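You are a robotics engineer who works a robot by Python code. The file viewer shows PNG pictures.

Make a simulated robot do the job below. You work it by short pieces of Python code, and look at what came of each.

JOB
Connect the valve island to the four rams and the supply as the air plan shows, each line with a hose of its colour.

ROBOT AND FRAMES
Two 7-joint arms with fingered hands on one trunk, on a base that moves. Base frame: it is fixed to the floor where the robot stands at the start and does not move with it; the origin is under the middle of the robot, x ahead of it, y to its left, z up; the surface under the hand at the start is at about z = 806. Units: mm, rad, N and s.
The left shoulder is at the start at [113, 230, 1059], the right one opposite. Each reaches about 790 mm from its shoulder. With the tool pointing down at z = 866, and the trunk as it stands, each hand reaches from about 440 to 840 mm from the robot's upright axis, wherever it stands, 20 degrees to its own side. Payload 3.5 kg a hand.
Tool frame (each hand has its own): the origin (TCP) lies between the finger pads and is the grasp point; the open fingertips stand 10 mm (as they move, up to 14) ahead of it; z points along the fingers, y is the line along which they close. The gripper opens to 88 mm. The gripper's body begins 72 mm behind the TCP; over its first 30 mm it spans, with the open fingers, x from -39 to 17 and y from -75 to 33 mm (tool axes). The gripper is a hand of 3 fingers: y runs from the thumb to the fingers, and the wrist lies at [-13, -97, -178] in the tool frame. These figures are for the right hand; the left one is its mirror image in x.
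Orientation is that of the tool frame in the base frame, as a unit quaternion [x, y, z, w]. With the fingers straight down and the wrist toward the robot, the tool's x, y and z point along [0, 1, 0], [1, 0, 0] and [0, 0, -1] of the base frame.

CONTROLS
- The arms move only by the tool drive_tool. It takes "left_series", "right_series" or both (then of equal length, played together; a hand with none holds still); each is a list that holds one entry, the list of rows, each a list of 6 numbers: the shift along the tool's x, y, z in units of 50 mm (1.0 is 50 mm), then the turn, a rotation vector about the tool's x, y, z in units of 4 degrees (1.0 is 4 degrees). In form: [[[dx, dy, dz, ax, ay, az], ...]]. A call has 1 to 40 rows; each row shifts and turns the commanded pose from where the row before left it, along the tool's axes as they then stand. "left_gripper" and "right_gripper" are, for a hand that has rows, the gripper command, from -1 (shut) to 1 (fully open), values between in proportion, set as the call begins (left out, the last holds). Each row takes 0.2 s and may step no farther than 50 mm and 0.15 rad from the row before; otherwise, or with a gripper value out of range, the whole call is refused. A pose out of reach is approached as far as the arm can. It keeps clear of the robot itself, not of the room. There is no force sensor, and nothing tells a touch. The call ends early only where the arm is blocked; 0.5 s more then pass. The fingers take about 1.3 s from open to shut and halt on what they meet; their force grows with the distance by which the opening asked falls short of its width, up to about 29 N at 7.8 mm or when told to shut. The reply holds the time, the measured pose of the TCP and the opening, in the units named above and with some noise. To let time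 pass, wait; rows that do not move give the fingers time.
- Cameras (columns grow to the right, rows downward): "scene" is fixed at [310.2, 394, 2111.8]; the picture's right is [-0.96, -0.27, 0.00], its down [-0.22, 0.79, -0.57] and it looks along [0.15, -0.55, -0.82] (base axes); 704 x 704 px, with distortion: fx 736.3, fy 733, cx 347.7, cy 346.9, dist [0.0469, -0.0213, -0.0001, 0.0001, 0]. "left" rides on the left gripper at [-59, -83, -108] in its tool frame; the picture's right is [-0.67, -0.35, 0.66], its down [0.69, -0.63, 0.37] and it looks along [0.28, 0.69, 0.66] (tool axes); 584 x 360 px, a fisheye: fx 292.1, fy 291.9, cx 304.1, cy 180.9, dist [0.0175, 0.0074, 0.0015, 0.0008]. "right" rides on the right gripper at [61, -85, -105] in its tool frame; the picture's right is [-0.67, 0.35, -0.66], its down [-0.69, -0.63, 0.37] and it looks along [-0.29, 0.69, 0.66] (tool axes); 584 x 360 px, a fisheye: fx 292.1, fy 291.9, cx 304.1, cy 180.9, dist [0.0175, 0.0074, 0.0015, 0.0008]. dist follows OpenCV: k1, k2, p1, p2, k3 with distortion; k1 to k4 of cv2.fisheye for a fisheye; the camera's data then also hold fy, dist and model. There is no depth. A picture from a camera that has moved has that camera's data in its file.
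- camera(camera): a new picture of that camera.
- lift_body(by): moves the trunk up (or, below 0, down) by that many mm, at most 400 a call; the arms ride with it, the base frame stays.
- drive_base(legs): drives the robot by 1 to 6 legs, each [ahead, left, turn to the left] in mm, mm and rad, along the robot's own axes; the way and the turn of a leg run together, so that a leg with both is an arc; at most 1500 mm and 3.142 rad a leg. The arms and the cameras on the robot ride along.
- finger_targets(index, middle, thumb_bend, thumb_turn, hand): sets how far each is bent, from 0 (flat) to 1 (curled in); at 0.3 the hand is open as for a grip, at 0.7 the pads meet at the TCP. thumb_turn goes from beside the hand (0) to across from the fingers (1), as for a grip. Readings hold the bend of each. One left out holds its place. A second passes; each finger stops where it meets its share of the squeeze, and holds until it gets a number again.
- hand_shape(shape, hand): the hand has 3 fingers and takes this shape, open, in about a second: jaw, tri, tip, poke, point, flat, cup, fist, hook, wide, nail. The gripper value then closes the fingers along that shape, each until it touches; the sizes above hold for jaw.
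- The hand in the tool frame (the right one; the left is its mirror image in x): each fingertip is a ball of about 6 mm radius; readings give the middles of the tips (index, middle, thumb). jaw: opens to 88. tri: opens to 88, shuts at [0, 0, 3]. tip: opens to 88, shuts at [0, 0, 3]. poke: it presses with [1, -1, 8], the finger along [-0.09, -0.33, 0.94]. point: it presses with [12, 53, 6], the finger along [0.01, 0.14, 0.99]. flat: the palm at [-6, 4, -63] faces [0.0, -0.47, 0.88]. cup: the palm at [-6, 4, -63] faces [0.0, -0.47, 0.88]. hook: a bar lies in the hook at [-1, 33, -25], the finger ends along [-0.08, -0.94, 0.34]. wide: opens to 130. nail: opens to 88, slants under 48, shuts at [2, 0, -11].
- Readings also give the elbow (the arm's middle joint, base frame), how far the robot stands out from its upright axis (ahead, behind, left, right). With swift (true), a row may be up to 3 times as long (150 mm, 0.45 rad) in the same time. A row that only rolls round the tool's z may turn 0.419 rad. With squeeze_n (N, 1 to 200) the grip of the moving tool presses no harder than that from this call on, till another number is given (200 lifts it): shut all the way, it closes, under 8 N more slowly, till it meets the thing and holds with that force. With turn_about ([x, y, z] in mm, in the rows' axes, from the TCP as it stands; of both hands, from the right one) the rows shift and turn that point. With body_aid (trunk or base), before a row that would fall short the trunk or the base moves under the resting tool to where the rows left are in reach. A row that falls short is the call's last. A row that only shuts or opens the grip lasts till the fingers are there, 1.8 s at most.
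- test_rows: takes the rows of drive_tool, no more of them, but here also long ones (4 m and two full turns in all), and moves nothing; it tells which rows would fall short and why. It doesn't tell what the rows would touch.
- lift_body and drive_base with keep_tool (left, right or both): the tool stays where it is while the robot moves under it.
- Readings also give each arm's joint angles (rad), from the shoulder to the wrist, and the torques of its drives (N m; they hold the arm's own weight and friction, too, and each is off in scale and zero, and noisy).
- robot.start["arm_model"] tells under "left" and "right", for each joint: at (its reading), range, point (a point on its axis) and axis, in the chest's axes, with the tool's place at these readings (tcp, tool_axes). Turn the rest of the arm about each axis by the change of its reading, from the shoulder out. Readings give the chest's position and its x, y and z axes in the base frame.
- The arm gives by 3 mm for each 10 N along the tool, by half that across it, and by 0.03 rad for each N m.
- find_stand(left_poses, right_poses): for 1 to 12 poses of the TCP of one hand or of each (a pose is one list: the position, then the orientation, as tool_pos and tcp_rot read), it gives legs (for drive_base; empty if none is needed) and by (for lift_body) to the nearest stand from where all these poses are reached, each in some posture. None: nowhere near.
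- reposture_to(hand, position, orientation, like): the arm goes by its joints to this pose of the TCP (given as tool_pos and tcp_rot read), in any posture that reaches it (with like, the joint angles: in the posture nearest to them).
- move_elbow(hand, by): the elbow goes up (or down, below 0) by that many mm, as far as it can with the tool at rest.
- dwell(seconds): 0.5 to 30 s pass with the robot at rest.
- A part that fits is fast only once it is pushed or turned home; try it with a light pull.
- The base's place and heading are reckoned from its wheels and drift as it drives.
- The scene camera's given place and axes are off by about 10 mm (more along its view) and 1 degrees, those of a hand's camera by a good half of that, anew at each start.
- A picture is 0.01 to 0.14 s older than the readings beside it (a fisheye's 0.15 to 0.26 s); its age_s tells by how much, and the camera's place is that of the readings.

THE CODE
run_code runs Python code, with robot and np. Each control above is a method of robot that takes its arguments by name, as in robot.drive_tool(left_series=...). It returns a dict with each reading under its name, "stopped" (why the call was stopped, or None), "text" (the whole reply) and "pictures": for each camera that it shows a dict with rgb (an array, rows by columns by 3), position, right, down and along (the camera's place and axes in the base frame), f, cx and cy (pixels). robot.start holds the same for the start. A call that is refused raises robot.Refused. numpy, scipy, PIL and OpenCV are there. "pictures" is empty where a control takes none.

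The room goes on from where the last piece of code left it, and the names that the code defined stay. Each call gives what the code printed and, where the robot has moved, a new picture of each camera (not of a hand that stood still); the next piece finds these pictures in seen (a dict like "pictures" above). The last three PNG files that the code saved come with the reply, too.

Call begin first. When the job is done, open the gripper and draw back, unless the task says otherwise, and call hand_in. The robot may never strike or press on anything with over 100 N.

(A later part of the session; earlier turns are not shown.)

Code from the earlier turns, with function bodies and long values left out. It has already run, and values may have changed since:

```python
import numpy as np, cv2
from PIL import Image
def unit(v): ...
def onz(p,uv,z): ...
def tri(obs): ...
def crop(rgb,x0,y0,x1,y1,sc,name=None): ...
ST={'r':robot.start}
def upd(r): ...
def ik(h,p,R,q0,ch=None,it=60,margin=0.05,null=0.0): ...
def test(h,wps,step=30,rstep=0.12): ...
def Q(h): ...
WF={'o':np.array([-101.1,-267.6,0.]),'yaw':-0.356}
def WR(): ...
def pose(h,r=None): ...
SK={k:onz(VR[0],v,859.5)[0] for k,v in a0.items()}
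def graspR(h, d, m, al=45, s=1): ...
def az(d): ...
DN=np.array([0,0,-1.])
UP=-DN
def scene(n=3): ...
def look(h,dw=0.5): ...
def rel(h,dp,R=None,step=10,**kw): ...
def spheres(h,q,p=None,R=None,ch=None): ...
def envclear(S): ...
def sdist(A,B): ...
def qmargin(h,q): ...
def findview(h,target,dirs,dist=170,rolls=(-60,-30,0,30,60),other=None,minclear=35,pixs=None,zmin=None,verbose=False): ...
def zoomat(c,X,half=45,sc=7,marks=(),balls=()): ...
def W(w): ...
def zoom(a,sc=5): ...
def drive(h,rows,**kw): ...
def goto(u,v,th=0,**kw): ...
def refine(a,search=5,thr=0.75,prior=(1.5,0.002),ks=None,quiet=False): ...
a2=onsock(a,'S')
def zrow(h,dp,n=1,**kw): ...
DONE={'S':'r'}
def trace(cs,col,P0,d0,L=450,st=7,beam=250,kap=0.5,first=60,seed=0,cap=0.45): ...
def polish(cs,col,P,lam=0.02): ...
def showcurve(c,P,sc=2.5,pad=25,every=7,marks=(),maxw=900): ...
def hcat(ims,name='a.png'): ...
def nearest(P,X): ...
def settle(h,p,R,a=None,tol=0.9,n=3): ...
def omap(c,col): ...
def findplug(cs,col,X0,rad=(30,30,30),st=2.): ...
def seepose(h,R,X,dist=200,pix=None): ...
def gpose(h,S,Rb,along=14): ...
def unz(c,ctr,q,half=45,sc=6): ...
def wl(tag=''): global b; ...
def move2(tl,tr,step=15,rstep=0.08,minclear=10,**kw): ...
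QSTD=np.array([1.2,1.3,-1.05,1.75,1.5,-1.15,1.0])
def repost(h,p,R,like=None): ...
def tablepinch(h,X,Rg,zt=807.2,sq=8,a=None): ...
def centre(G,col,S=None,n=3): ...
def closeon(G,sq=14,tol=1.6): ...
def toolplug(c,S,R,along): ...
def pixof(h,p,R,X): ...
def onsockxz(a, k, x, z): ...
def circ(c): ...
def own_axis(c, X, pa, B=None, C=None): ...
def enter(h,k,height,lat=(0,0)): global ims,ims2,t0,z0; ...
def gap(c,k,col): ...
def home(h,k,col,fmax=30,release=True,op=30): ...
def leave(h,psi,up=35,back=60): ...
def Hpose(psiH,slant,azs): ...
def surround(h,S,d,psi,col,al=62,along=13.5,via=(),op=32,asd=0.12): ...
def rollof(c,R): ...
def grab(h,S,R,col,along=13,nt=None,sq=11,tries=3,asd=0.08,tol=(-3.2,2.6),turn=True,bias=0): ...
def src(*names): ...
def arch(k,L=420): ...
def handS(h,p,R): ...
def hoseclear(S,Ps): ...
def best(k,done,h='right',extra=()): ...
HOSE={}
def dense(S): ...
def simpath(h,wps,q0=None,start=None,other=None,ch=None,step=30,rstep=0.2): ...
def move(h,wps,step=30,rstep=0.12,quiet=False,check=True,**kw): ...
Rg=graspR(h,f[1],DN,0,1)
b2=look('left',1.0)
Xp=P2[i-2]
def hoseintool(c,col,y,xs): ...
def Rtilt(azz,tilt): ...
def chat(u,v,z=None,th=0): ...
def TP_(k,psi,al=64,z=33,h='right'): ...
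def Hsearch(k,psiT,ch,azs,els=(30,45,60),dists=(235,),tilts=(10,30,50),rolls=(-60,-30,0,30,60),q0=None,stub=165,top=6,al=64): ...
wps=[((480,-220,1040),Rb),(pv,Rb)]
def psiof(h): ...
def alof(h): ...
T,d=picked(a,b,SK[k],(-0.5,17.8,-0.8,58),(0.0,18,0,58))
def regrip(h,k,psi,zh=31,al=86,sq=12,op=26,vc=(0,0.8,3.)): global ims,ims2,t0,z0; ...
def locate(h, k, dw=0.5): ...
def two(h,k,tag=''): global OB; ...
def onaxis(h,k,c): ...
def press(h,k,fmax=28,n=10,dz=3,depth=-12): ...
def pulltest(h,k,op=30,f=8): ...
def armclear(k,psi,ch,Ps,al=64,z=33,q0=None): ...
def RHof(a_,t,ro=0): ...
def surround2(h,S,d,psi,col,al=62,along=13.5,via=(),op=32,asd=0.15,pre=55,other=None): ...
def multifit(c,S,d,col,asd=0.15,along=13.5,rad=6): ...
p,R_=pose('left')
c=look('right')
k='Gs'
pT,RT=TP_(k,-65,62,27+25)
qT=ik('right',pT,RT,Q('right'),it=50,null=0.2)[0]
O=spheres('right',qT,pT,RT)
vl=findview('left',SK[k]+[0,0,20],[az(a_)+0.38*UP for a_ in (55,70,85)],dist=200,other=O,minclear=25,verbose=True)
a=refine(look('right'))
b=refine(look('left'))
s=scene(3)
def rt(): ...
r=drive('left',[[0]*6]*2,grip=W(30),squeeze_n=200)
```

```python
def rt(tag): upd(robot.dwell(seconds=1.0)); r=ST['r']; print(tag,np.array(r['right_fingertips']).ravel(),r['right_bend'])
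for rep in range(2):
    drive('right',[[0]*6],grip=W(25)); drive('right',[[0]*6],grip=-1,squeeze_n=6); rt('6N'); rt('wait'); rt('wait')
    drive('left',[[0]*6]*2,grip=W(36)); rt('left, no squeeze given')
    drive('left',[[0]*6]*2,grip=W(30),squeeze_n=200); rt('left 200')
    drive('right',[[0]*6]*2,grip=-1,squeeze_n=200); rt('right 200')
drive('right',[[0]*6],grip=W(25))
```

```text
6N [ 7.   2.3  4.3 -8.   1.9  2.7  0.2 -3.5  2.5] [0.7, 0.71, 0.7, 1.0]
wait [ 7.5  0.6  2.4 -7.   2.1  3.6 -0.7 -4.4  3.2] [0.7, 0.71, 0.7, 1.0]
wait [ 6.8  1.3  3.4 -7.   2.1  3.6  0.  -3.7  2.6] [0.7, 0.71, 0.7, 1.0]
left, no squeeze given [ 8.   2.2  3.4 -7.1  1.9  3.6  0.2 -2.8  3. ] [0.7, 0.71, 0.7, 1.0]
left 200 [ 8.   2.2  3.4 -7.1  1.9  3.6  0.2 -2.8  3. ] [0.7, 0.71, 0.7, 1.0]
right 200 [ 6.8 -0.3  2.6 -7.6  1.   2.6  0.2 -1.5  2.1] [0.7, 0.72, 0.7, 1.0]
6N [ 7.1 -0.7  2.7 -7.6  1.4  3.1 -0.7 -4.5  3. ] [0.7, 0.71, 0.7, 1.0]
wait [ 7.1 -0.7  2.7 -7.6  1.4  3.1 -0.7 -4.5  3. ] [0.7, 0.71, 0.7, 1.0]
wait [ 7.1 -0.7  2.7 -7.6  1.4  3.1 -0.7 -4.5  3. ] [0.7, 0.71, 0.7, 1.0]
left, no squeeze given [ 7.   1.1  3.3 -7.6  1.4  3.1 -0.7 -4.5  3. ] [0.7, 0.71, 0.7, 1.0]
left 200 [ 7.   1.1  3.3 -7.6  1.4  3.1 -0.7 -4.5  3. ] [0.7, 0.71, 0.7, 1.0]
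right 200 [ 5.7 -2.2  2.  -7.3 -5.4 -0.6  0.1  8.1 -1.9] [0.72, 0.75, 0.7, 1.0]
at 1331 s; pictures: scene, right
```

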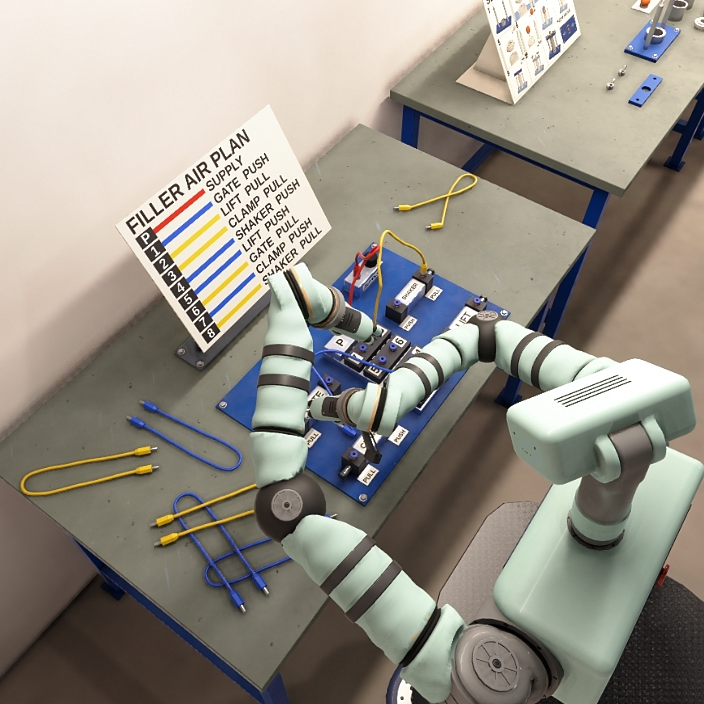

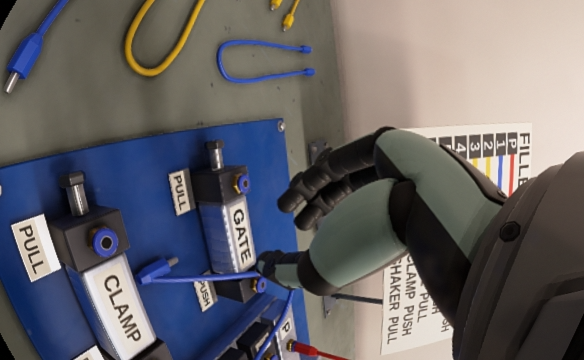

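```python
a1=refine(look('right')); b1=refine(look('left'))
Rb=graspR('right',DN,az(-45),62,1)
move('right',[((520,230,960),None),((450,130,1000),Rb)],step=20,quiet=True,check='soft') if simpath('right',[((520,230,960),None),((450,130,1000),Rb)])['other']>5 else print('no')
a2=refine(look('right'))
d=az(158); Rg=graspR('left',d,DN,0,1); Xp=np.array([705,118,865.])
wps=[((660,170,1120),None),(Xp+[-15,15,150],Rg),(Xp+[-15,10,75],Rg)]; print(simpath('left',wps))
move('left',wps,step=20,grip=W(24),quiet=True); b2=refine(look('left'))
hcat([a2['rgb'],b2['rgb']])
```

```text
right refine [('Gs', 0.89), ('Gl', 0.92), ('Cl', 0.88)] [ 3.53 -1.11 -0.41] 0.27
left refine [('Gs', 0.86), ('Gl', 0.9), ('Cs', 0.86)] [ 3.07 -1.25 -0.5 ] 0.1
Traceback (most recent call last):
  File "code246", line 3, in <module>
    move('right',[((520,230,960),None),((450,130,1000),Rb)],step=20,quiet=True,check='soft') if simpath('right',[((520,230,960),None),((450,130,1000),Rb)])['other']>5 else print('no')
    ~~~~^^^^^^^^^^^^^^^^^^^^^^^^^^^^^^^^^^^^^^^^^^^^^^^^^^^^^^^^^^^^^^^^^^^^^^^^^^^^^^^^^^^^
Halt: test: right hand would fall short: row 7, 8 (row 7: joint 4, 6 at its end (1 is at the shoulder); short by 8.0 mm and 0.017 rad; another posture of the arm reaches the last pose; with body_aid the robot looks for a place from which the rows are in reach)
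right fingertips at the last pose, as now bent (base frame): [[381.0, -292.0, 995.0], [385.0, -305.0, 1002.0], [349.0, -314.0, 999.0]]
at 1332 s; pictures: scene
```

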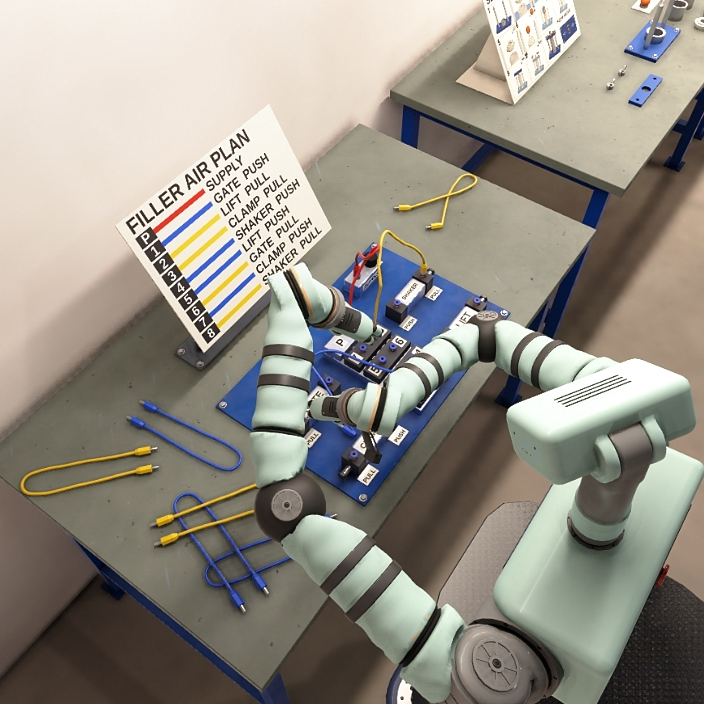

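```python
Rb=graspR('right',DN,az(-10),62,1)
wps=[((540,180,970),None),((530,60,990),graspR('right',DN,az(-35),62,1)),((540,-50,1000),Rb)]; print(simpath('right',wps))
move('right',wps,step=20,quiet=True)
a2=refine(look('right'))
d=az(158); Rg=graspR('left',d,DN,0,1); Xp=np.array([705,118,865.])
wps=[((650,150,1120),None),(Xp+[-15,15,150],Rg),(Xp+[-15,10,75],Rg)]; print(simpath('left',wps))
move('left',wps,step=20,grip=W(24),quiet=True); b2=refine(look('left'))
hcat([a2['rgb'],b2['rgb']])
```

```text
{'err': 0.0, 'margin': 0.15, 'env': 110.08, 'other': 47.65, 'hose': 101.1, 'q': array([ 0.72,  1.76, -0.7 ,  1.99,  2.32, -0.76, -1.11])}
right refine [('2', 0.91), ('3', 0.92), ('4', 0.92), ('5', 0.91), ('6', 0.92), ('7', 0.88), ('Gs', 0.84), ('Cs', 0.85), ('Ss', 0.92), ('Ls', 0.9)] [ 3.57 -1.35 -0.  ] 0.3
{'err': 116.64, 'margin': 0.03, 'env': 87.0, 'other': 152.17, 'hose': 95.11, 'q': array([ 1.8 , -0.11, -1.65,  0.06, -0.92,  1.6 ,  1.11])}
Traceback (most recent call last):
  File "code247", line 7, in <module>
    move('left',wps,step=20,grip=W(24),quiet=True); b2=refine(look('left'))
    ~~~~^^^^^^^^^^^^^^^^^^^^^^^^^^^^^^^^^^^^^^^^^^
Halt: test: left hand would fall short: row 4, 5, 6, 7, 8, 9, 10, 11, 12, 13, 14, 15, 16 (row 4: the arm is stretched; short by 22.0 mm and 0.0 rad; no clear posture reaches the last pose from here; it does with the base 100.0 mm ahead and 0.0 to the left and the trunk moved by -150.0; with body_aid the robot looks for a place from which the rows are in reach)
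left fingertips at the last pose, as now bent (base frame): [[571.0, -400.0, 937.0], [581.0, -410.0, 936.0], [604.0, -374.0, 938.0]]
at 1336 s; pictures: scene, right
```

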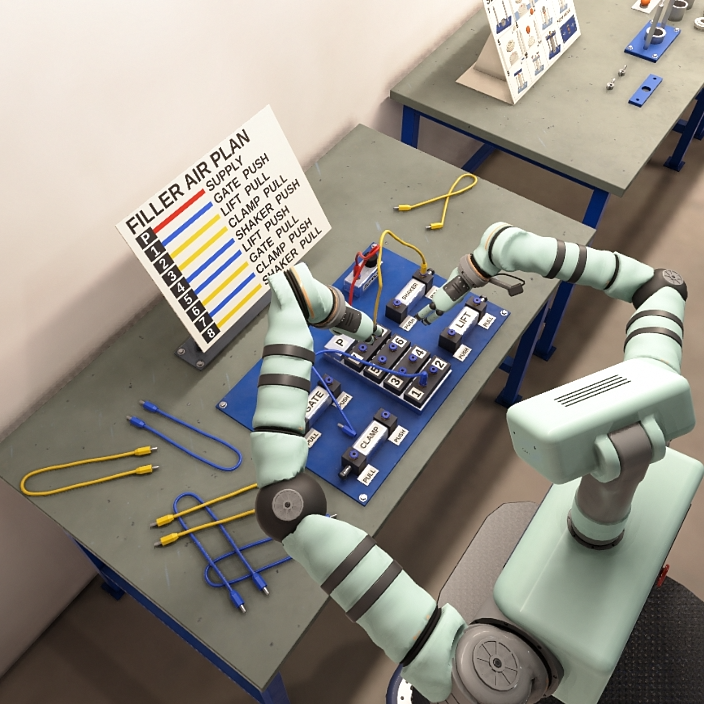

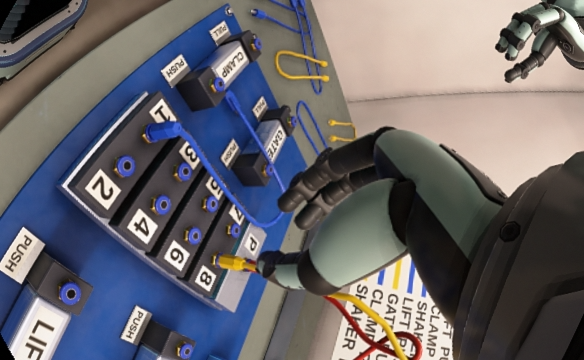

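```python
code='''
def fixframe(h='right',search=10):
    a=look(h); c=refine(a,search=search,ks=[x for x in SK if x not in DONE]); e=c['position']-a['position']; e[2]=0
    WF['o']=WF['o']-WR()@e; print('frame moved by',e); return c
'''
open('lib44.py','w').write(code); exec(code)
goto(125,130,0,keep_tool='both')
a2=fixframe('right'); a2=refine(look('right'))
P=trace([a1,b1,a2],'b',[566,169,818],[1,-0.35,0.35],L=300,first=20); P=polish([a1,b1,a2],'b',P); print(P[::3].round(0).tolist())
hcat([showcurve(c_,P,maxw=500) for c_ in (a1,b1,a2)])
```

```text
base (array([122.95, 132.19]), np.float64(0.3741808698978984)) None
right refine [('2', 0.9), ('3', 0.91), ('4', 0.92), ('5', 0.9), ('6', 0.92), ('7', 0.86), ('Gs', 0.85), ('Cs', 0.82), ('Ss', 0.91), ('Ls', 0.89)] [ 3.63 -1.75 -1.3 ] 0.22
frame moved by [ 3.63 -1.75  0.  ]
right refine [('2', 0.91), ('3', 0.92), ('4', 0.92), ('5', 0.91), ('6', 0.92), ('7', 0.87), ('Gs', 0.86), ('Cs', 0.83), ('Ss', 0.92), ('Ls', 0.9)] [ 0.12  0.62 -0.35] 0.2
[[568.0, 163.0, 816.0], [588.0, 162.0, 823.0], [602.0, 158.0, 837.0], [618.0, 153.0, 850.0], [635.0, 147.0, 861.0], [652.0, 137.0, 858.0], [668.0, 128.0, 849.0], [681.0, 118.0, 837.0], [689.0, 109.0, 821.0], [698.0, 100.0, 806.0], [715.0, 91.0, 801.0], [729.0, 76.0, 804.0], [733.0, 67.0, 821.0], [728.0, 61.0, 838.0], [714.0, 53.0, 850.0]]
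at 1341 s; pictures: scene, a.png
```

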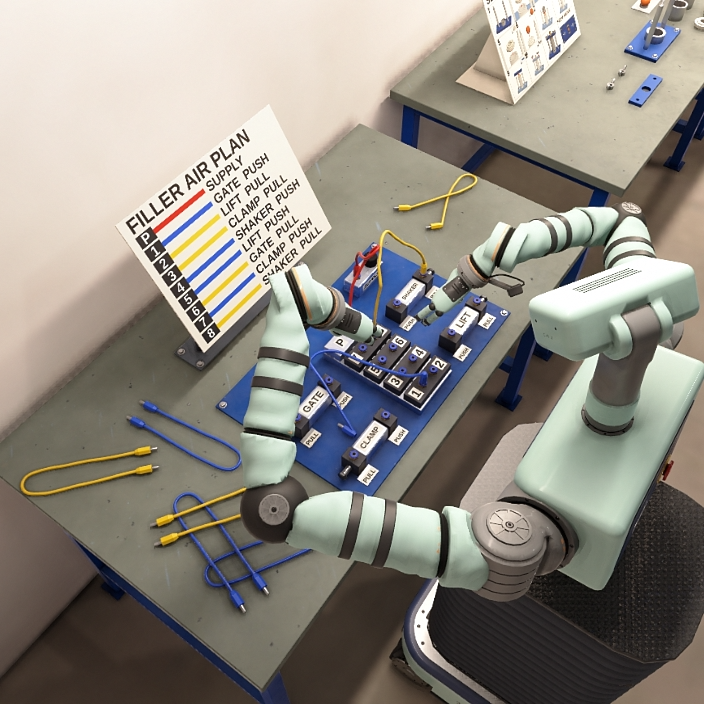

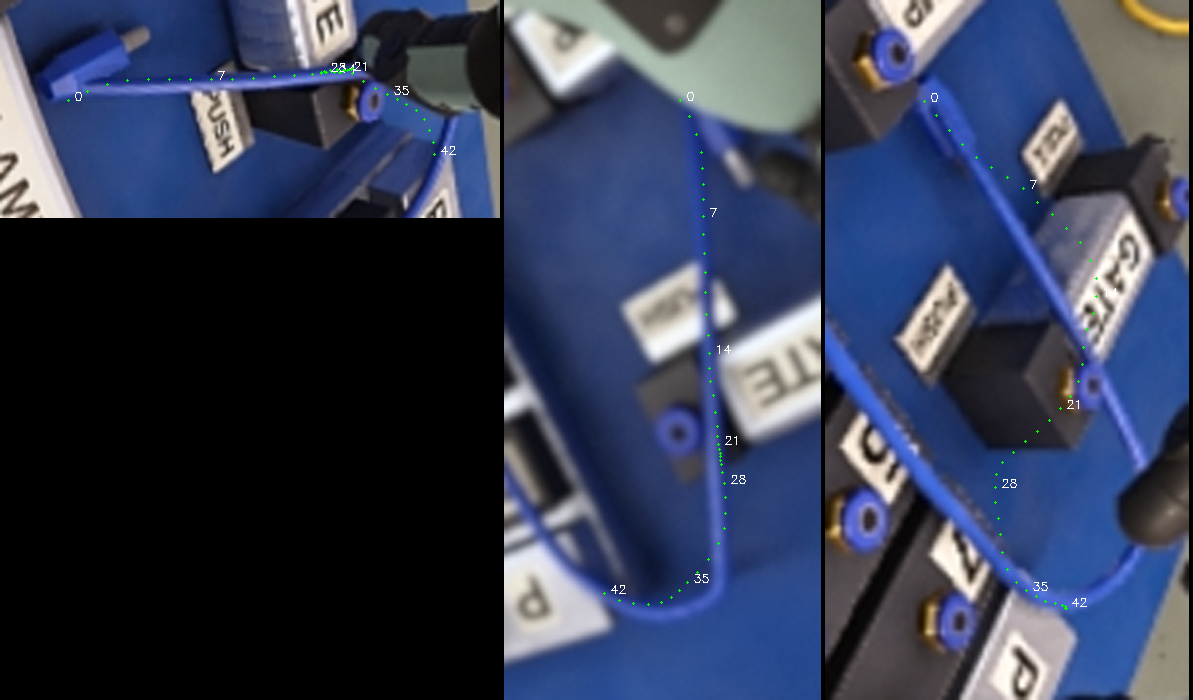

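```python
src('ridge','rscore')
def hue(c): 
    x=cv2.GaussianBlur(c['rgb'].astype(np.float32),(0,0),0.6); return np.log((x[...,2]+6)/(x[...,1]+6))
hcat([np.repeat((np.clip((hue(c_)-0.3)/0.7,0,1)*255).astype(np.uint8)[...,None],3,2) for c_ in (a1,b1,a2)])
```

```text
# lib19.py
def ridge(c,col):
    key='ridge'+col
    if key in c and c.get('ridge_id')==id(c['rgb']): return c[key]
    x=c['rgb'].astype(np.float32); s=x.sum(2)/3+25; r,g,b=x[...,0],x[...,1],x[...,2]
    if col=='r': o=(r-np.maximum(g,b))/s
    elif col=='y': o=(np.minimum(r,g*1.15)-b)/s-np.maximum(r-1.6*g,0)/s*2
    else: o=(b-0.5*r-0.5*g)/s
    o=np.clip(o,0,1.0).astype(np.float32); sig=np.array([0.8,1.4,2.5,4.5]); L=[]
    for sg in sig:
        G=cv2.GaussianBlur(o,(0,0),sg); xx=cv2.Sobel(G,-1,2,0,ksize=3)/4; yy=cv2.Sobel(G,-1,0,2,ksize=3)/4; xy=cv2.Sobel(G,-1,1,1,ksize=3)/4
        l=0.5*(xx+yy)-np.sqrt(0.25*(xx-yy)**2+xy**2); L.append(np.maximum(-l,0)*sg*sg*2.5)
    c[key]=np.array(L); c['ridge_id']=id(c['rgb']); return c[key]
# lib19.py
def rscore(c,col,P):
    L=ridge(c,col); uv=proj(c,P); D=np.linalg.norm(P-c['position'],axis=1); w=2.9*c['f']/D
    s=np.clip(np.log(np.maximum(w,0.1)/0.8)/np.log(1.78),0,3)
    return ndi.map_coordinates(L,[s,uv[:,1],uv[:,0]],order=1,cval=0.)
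at 1341 s; pictures: a.png
```

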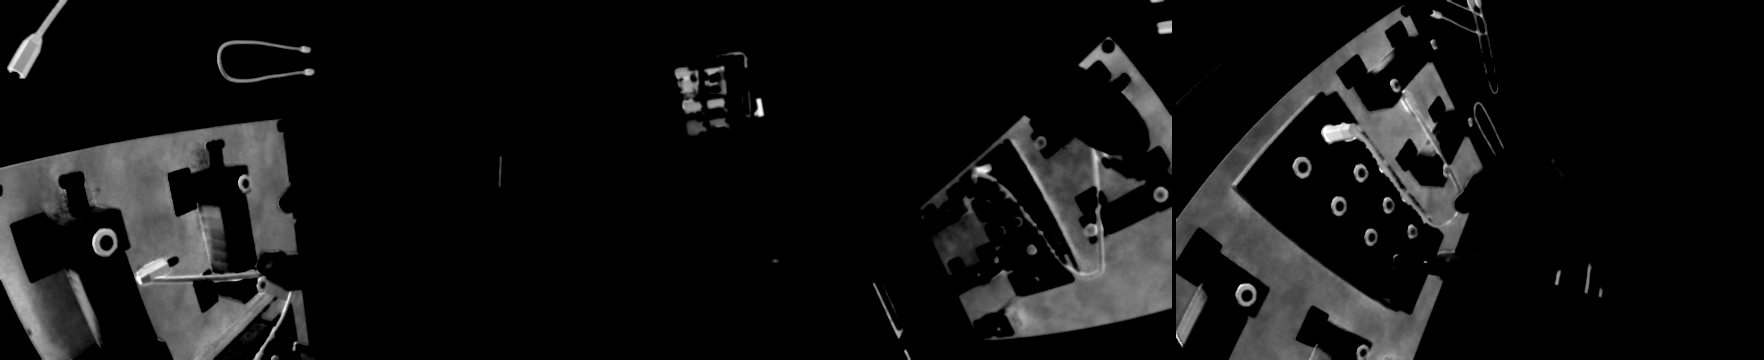

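```python
code='''
def ridge(c,col):
    key='ridge2'+col
    if key in c and c.get('ridge_id')==id(c['rgb']): return c[key]
    x=c['rgb'].astype(np.float32); s=x.sum(2)/3+25; r,g,b=x[...,0],x[...,1],x[...,2]
    if col=='r': os_=[np.clip((r-np.maximum(g,b))/s,0,1)]
    elif col=='y': os_=[np.clip((np.minimum(r,g*1.15)-b)/s-np.maximum(r-1.6*g,0)/s*2,0,1)]
    else: os_=[np.clip((b-0.5*r-0.5*g)/s,0,1)*0.6,np.clip((b-g)/70,0,2)]
    out=[]
    for o in os_:
        o=o.astype(np.float32); L=[]
        for sg in (0.8,1.4,2.5,4.5):
            G=cv2.GaussianBlur(o,(0,0),sg); xx=cv2.Sobel(G,-1,2,0,ksize=3)/4; yy=cv2.Sobel(G,-1,0,2,ksize=3)/4; xy=cv2.Sobel(G,-1,1,1,ksize=3)/4
            l=0.5*(xx+yy)-np.sqrt(0.25*(xx-yy)**2+xy**2); L.append(np.maximum(-l,0)*sg*sg*2.5)
        out.append(L)
    c[key]=np.max(out,0); c['ridge_id']=id(c['rgb']); return c[key]
'''
open('lib45.py','w').write(code); exec(code)
wps=[((650,150,1120),None),(Xp+[-15,15,150],Rg),(Xp+[-5,0,70],Rg)]; print(simpath('left',wps))
move('left',wps,step=20,grip=W(24),quiet=True); b2=refine(look('left'))
cs=[a1,b1,a2,b2]
P=trace(cs,'b',[575,166,820],[1,-0.35,0.35],L=250,first=12,kap=2); P=polish(cs,'b',P); print(P[::3].round(0).tolist())
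hcat([showcurve(c_,P,maxw=450) for c_ in cs])
```

```text
{'err': 0.0, 'margin': 0.57, 'env': 82.42, 'other': 150.11, 'hose': 82.84, 'q': array([ 1.62,  0.32, -1.34,  0.61, -1.4 ,  1.63,  1.19])}
left refine [('3', 0.79), ('5', 0.84), ('7', 0.75), ('Gs', 0.91), ('Gl', 0.88), ('Cs', 0.92)] [-0.03  1.26  0.03] 0.58
[[577.0, 165.0, 823.0], [595.0, 156.0, 828.0], [614.0, 149.0, 836.0], [632.0, 142.0, 842.0], [650.0, 135.0, 849.0], [669.0, 126.0, 850.0], [683.0, 114.0, 840.0], [697.0, 102.0, 831.0], [711.0, 90.0, 822.0], [725.0, 78.0, 811.0], [740.0, 63.0, 808.0], [753.0, 47.0, 808.0]]
at 1346 s; pictures: scene, left, a.png
```

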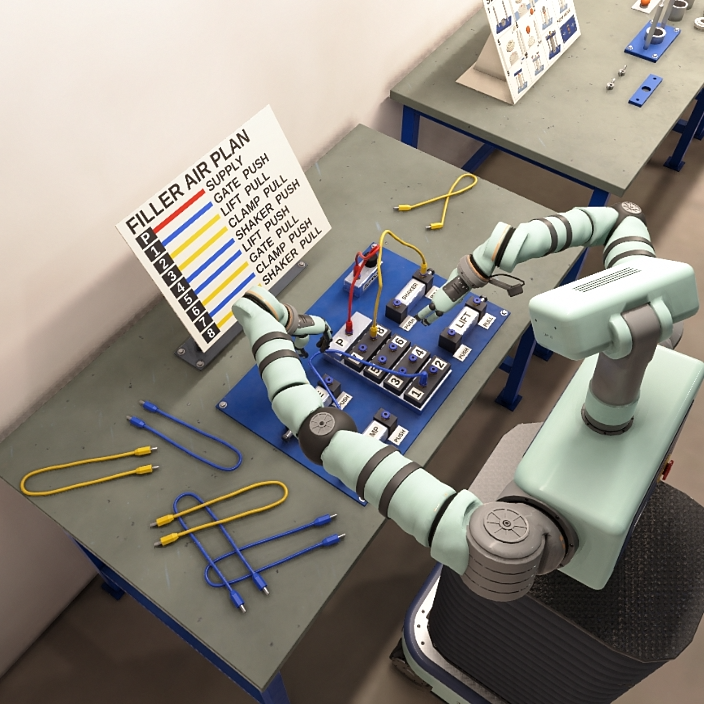

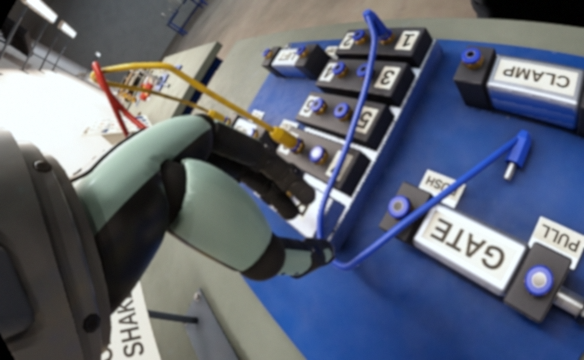

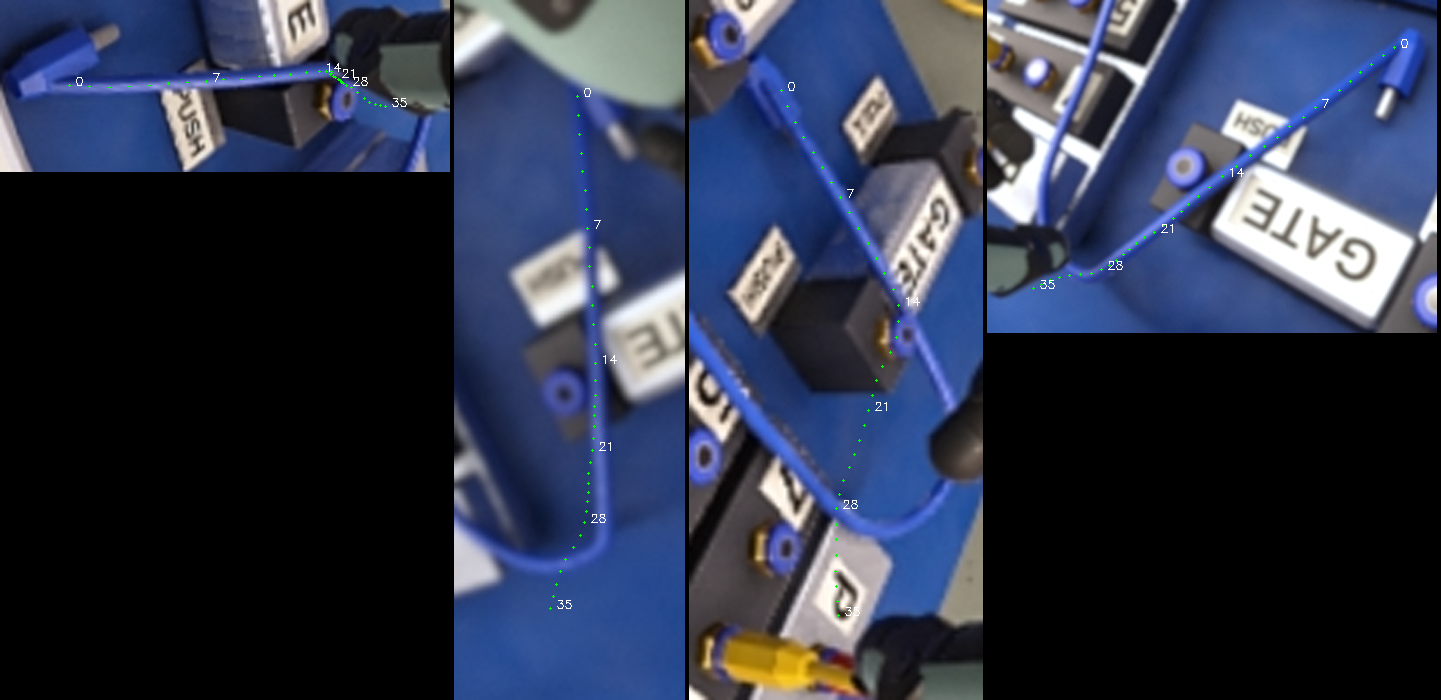

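```python
P=np.vstack([P[:12],np.linspace(P[12],[722,105,866],12)]); P=polish([b1,a2,b2],'b',P); print(P[12:].round(1).tolist())
hcat([showcurve(c_,P,maxw=500) for c_ in (b1,a2,b2)])
```

```text
[[650.5, 134.7, 848.5], [656.9, 132.2, 850.7], [663.4, 129.6, 852.4], [670.0, 127.4, 854.5], [676.5, 125.0, 856.5], [683.2, 122.5, 858.1], [689.7, 120.1, 859.8], [696.5, 117.8, 861.1], [703.4, 115.3, 861.9], [710.1, 112.6, 861.9], [716.8, 109.7, 862.8], [723.0, 106.1, 864.5]]
at 1346 s; pictures: a.png
```

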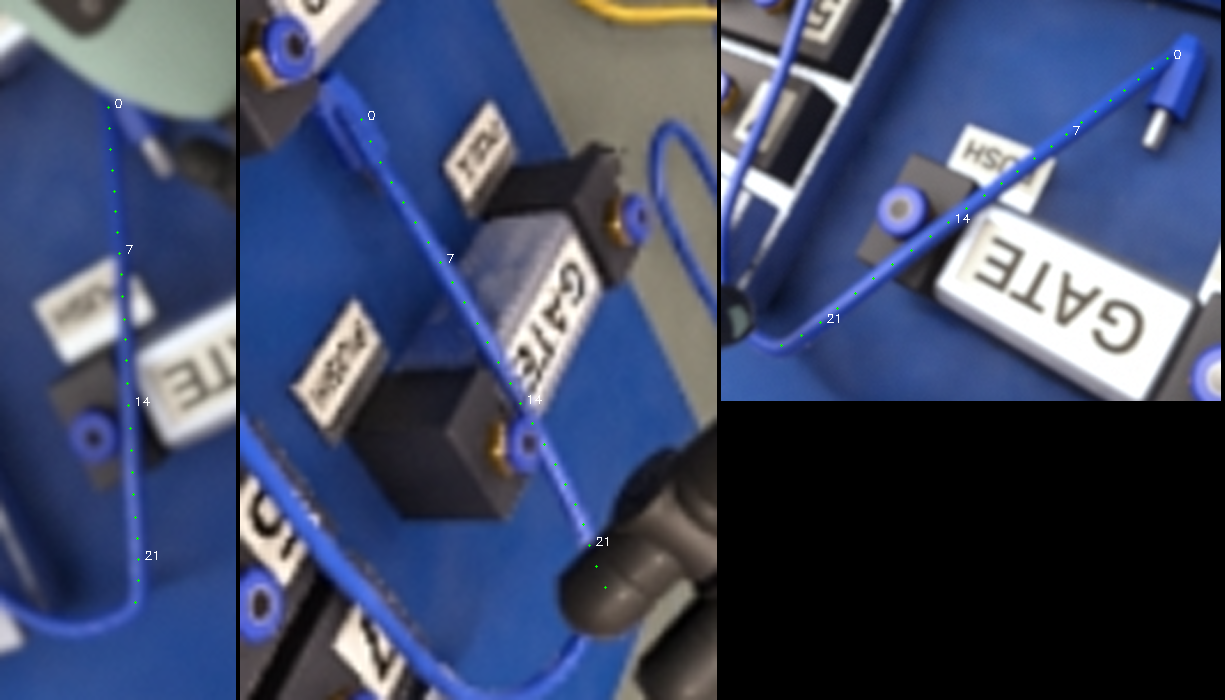

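```python
Xp=P[21]; d=unit(P[18]-P[23]); Rg=graspR('left',d,DN,0,1); pg=Xp-Rg@[0,0,2.5]; print(d,Rg[:,2])
print(simpath('left',[(pg+[0,0,30],Rg),(pg,Rg)]))
t=test('left',[(pg+[0,0,30],Rg),(pg,Rg)]); print(t[:200])
if t.startswith('every'):
    off=pose('left')[0]-b2['fp']
    move('left',[(pg+off-30*Rg[:,2],Rg),(pg+off-10*Rg[:,2],Rg)],step=10,quiet=True,grip=W(22))
    for i in range(3):
        b=refine(look('left'),quiet=True); e=pg-b['fp']; print(e)
        if np.linalg.norm(e)<1.0: break
        zrow('left',e,max(1,int(np.linalg.norm(e)/4)))
    b=refine(look('left'),quiet=True); a=refine(look('right'),quiet=True); print(hoseintool(b,'b',0,(-40,-30,-20,-12)))
    hcat([zoom(b,4),zoomat(a,Xp,30,8)])
```

```text
[-0.91  0.39 -0.13] [ 0.12 -0.05 -0.99]
{'err': 0.0, 'margin': 0.56, 'env': 15.88, 'other': 161.98, 'hose': 74.88, 'q': array([ 1.45,  0.27, -1.16,  0.59, -1.58,  1.46,  1.13])}
every row is in reach
left fingertips at the last pose, as now bent (base frame): [[583.0, -415.0, 862.0], [592.0, -426.0, 864.0], [612.0, -394.0, 864.0]]
[  2.03  -0.93 -10.01]
[0.01 1.13 0.39]
[-0.16 -0.87  0.16]
[(-40, -0.8, 0.89), (-30, -2.9, 0.92), (-20, 5.9, 0.95), (-12, 5.6, 0.98)]
at 1352 s; pictures: scene, left, a.png
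```

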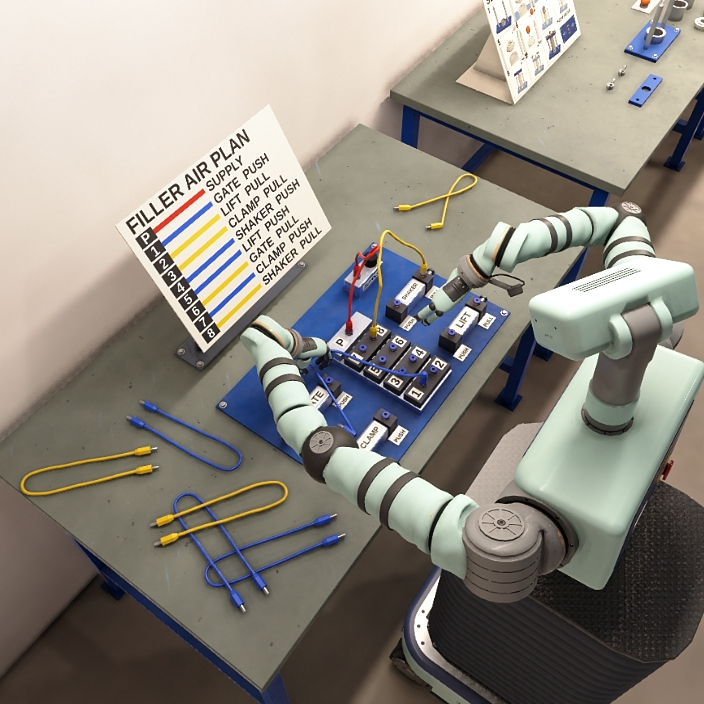

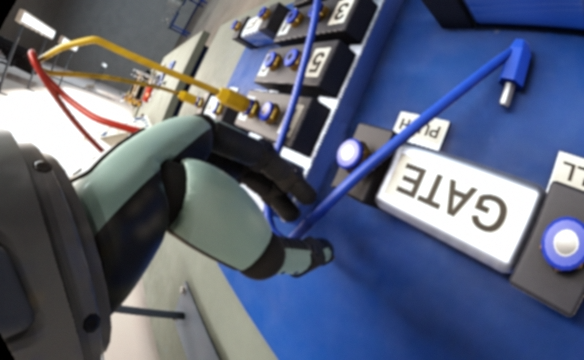

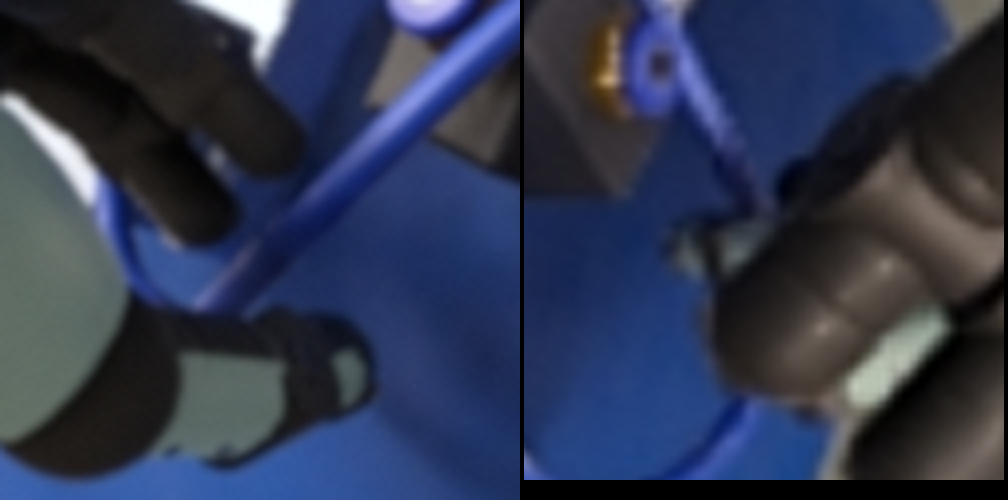

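```python
drive('left',[[0]*6],grip=-1,squeeze_n=8); b=look('left',1.0); print(b['tips'].ravel()); i1=zoom(b,4)
rel('left',[-8,0,45],step=6,quiet=True); b=look('left',0.5); print(b['tips'].ravel()); hcat([i1,zoom(b,4)])
```

```text
[ -7.6   4.3   4.3   7.2   3.1   3.9  -0.1 -11.7   3.1]
[-7.6  4.3  4.3  7.2  3.1  3.9  0.2 -9.9  4.3]
at 1357 s; pictures: scene, left, a.png
```

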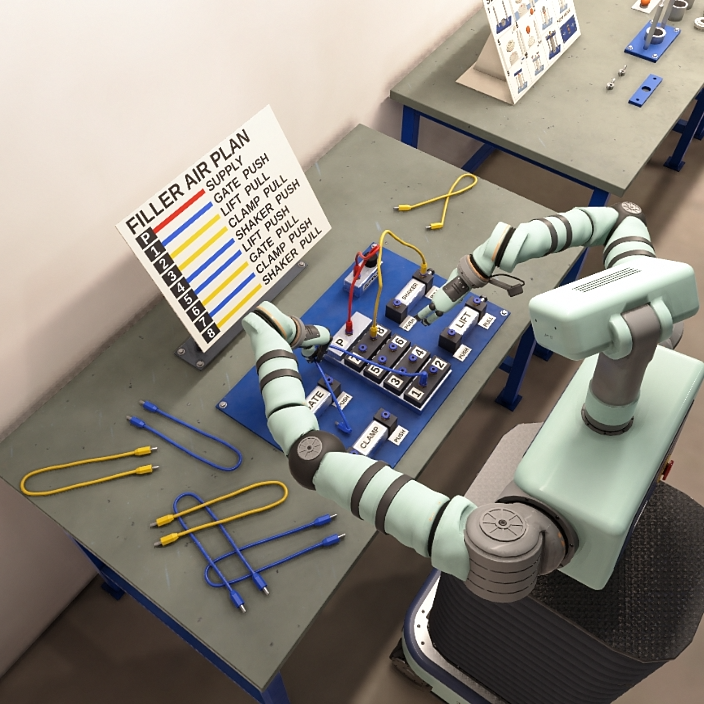

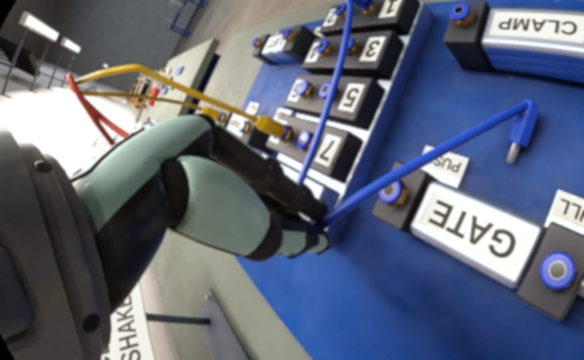

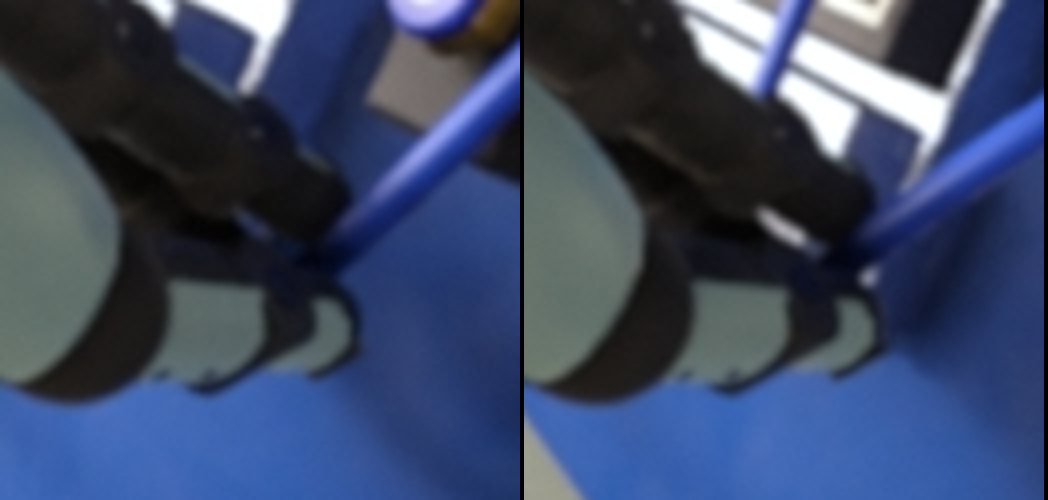

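```python
tail=np.array([563,170,815.]); wps=[]
for el,az_ in ((45,158),(58,158)):
    wps.append((tail+160*(az(-22)*np.cos(np.radians(el))+UP*np.sin(np.radians(el))),RHof(az_,el-5)))
wps+= [((635,140,1000),RHof(150,55)),((620,135,1060),RHof(135,50))]
print(simpath('left',wps))
move('left',wps[:2],step=7,rstep=0.05,quiet=True); b=look('left'); print(b['tips'].ravel()); i1=b['rgb']
if b['tips'][0,1]-b['tips'][2,1]>9:
    move('left',wps[2:],step=7,rstep=0.05,quiet=True); b=look('left'); print(b['tips'].ravel())
hcat([i1,b['rgb'],look('right')['rgb']])
```

```text
{'err': 0.0, 'margin': 0.58, 'env': 63.15, 'other': 119.49, 'hose': 87.89, 'q': array([ 1.33,  0.94, -0.95,  1.8 , -1.37,  0.98,  1.15])}
[-7.6  4.3  4.3  7.2  3.1  3.9  0.2 -9.9  4.3]
[-7.6  4.3  4.3  7.2  3.1  3.9  0.2 -9.9  4.3]
at 1367 s; pictures: scene, left, a.png
```

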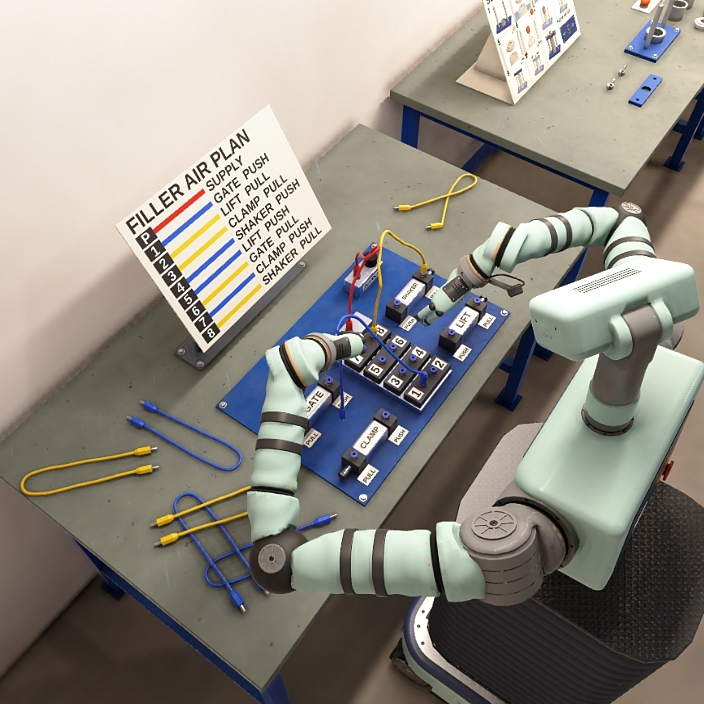

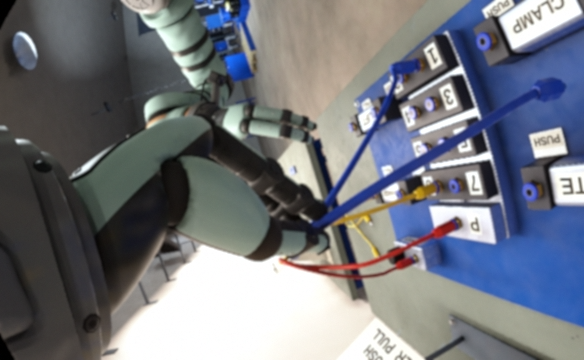

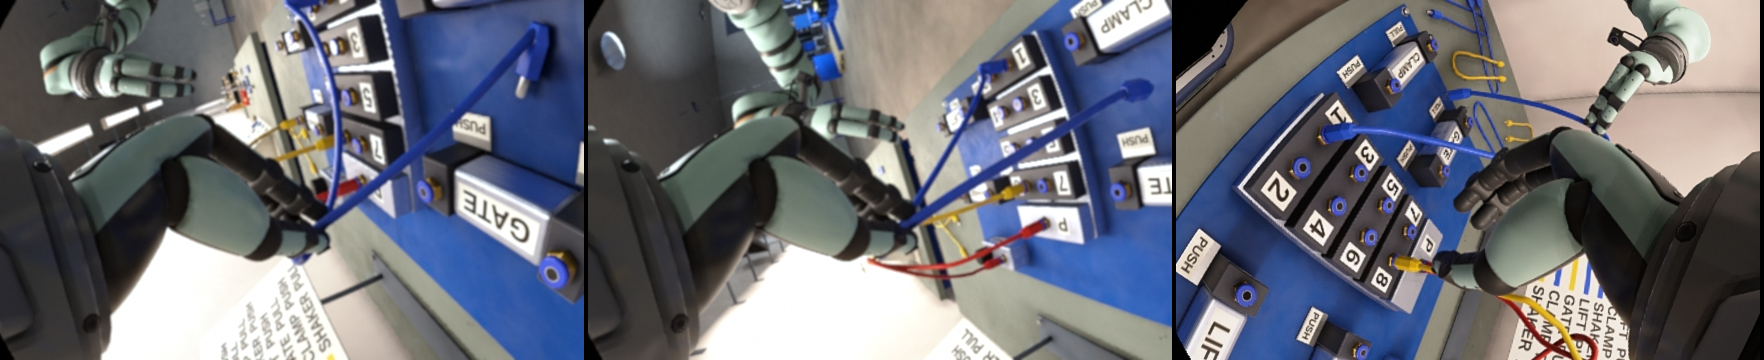

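```python
code='''
def Hsearch2(k,k1,bases,psis,azs,tilts=(25,45),rolls=(-45,-30,-15,0,15),L=165,L1=290,top=8,al=61,els=(50,65),q0=None):
    out=[]; tail=SK[k]+[0,0,52]; t1=SK[k1]+[0,0,30]; Ps=list(HOSE.values()); q0=Q('left') if q0 is None else q0
    for bs in bases:
        ch=chat(*bs[:2],th=bs[2] if len(bs)>2 else 0); Ts=[]
        for psi in psis:
            pT,RT=TP_(k,psi,al,36); qT,e,er=ik('right',pT,RT,QSTD,ch,it=50,null=0.2)
            if e<2: S=spheres('right',qT,pT,RT,ch); Ts.append((psi,S,qmargin('right',qT),hoseclear(dense(S),Ps)))
        for a_ in azs:
          for el in els:
            p=tail+0.94*L*(-az(a_)*np.cos(np.radians(el))+UP*np.sin(np.radians(el))); D=np.linalg.norm(p-t1)
            if D>0.92*L1: continue
            sl=np.sqrt(max(L1**2-D**2,0))*0.35; tt=np.linspace(0,1,14)[:,None]; limb=t1+(p-t1)*tt+4*tt*(1-tt)*sl*unit(UP-0.5*unit((p-t1)*[1,1,0]))
            for t in tilts:
              for ro in rolls:
                R=RHof(a_,t,ro); q,e,er=ik('left',p,R,q0,ch,it=36,null=0.2)
                if e>2 or er>0.01: continue
                S=spheres('left',q,p,R,ch); ce=envclear(S).min(); hl=hoseclear(dense(S),Ps); ml=qmargin('left',q)
                for psi,ST_,mr,hr in Ts:
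                    co=sdist(S,ST_); lr=hoseclear(dense(ST_),[limb])
                    sc=min(co,35)/35*1.5+min(ml,0.3)/0.3+min(mr,0.3)/0.3+min(hl,20)/25+min(hr,20)/25+min(lr,15)/30+min(ce,30)/30
                    out.append((sc,bs,psi,p,R,'az %d el %d tilt %d roll %d D %.0f other %.0f mL %.2f mR %.2f hoseL %.0f hoseR %.0f limb %.0f'%(a_,el,t,ro,D,co,ml,mr,hl,hr,lr)))
    out.sort(key=lambda x:-x[0])
    for o in out[:top]: print('%.2f'%o[0],o[1],o[2],o[3].round(0),o[5])
    return out
'''
open('lib46.py','w').write(code); exec(code)
hs=Hsearch2('Gs','1',[(125,130),(125,220),(110,300)],(-75,-60,-45),(45,70,95,120),top=14)
```

```text
6.60 (125, 130) -75 [ 717.   30. 1030.] az 120 el 50 tilt 25 roll -45 D 253 other 38 mL 0.73 mR 0.79 hoseL 24 hoseR 92 limb 45
6.60 (125, 130) -60 [ 717.   30. 1030.] az 120 el 50 tilt 25 roll -45 D 253 other 37 mL 0.73 mR 0.85 hoseL 24 hoseR 85 limb 37
6.60 (125, 130) -45 [ 717.   30. 1030.] az 120 el 50 tilt 25 roll -45 D 253 other 39 mL 0.73 mR 0.77 hoseL 24 hoseR 86 limb 30
6.60 (125, 130) -75 [ 717.   30. 1030.] az 120 el 50 tilt 25 roll -30 D 253 other 59 mL 0.71 mR 0.79 hoseL 29 hoseR 92 limb 45
6.60 (125, 130) -60 [ 717.   30. 1030.] az 120 el 50 tilt 25 roll -30 D 253 other 64 mL 0.71 mR 0.85 hoseL 29 hoseR 85 limb 37
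6.60 (125, 130) -45 [ 717.   30. 1030.] az 120 el 50 tilt 25 roll -30 D 253 other 65 mL 0.71 mR 0.77 hoseL 29 hoseR 86 limb 30
6.60 (125, 130) -75 [ 717.   30. 1030.] az 120 el 50 tilt 25 roll -15 D 253 other 53 mL 0.48 mR 0.79 hoseL 32 hoseR 92 limb 45
6.60 (125, 130) -60 [ 717.   30. 1030.] az 120 el 50 tilt 25 roll -15 D 253 other 71 mL 0.48 mR 0.85 hoseL 32 hoseR 85 limb 37
6.60 (125, 130) -45 [ 717.   30. 1030.] az 120 el 50 tilt 25 roll -15 D 253 other 72 mL 0.48 mR 0.77 hoseL 32 hoseR 86 limb 30
6.60 (125, 130) -45 [ 717.   30. 1030.] az 120 el 50 tilt 45 roll -30 D 253 other 35 mL 0.91 mR 0.77 hoseL 27 hoseR 86 limb 30
6.60 (125, 130) -75 [ 717.   30. 1030.] az 120 el 50 tilt 45 roll -15 D 253 other 48 mL 0.84 mR 0.79 hoseL 31 hoseR 92 limb 45
6.60 (125, 130) -60 [ 717.   30. 1030.] az 120 el 50 tilt 45 roll -15 D 253 other 59 mL 0.84 mR 0.85 hoseL 31 hoseR 85 limb 37
6.60 (125, 130) -45 [ 717.   30. 1030.] az 120 el 50 tilt 45 roll -15 D 253 other 55 mL 0.84 mR 0.77 hoseL 31 hoseR 86 limb 30
6.60 (125, 130) -75 [ 717.   30. 1030.] az 120 el 50 tilt 45 roll 0 D 253 other 52 mL 0.59 mR 0.79 hoseL 35 hoseR 92 limb 45
at 1367 s; pictures: none, as the robot has not moved
```

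```python
RH2=RHof(115,35,-20)
move('left',[((630,115,1085),RHof(125,42,-10)),((662,85,1082),RH2)],step=6,rstep=0.04,quiet=True)
b=refine(look('left',2.0),quiet=True); a=refine(look('right'),quiet=True); print(b['tips'].ravel()); hcat([a['rgb'],b['rgb']])
```

```text
[-7.6  4.3  4.3  6.7  4.2  3.9  0.2 -9.9  4.3]
at 1374 s; pictures: scene, left, a.png
```

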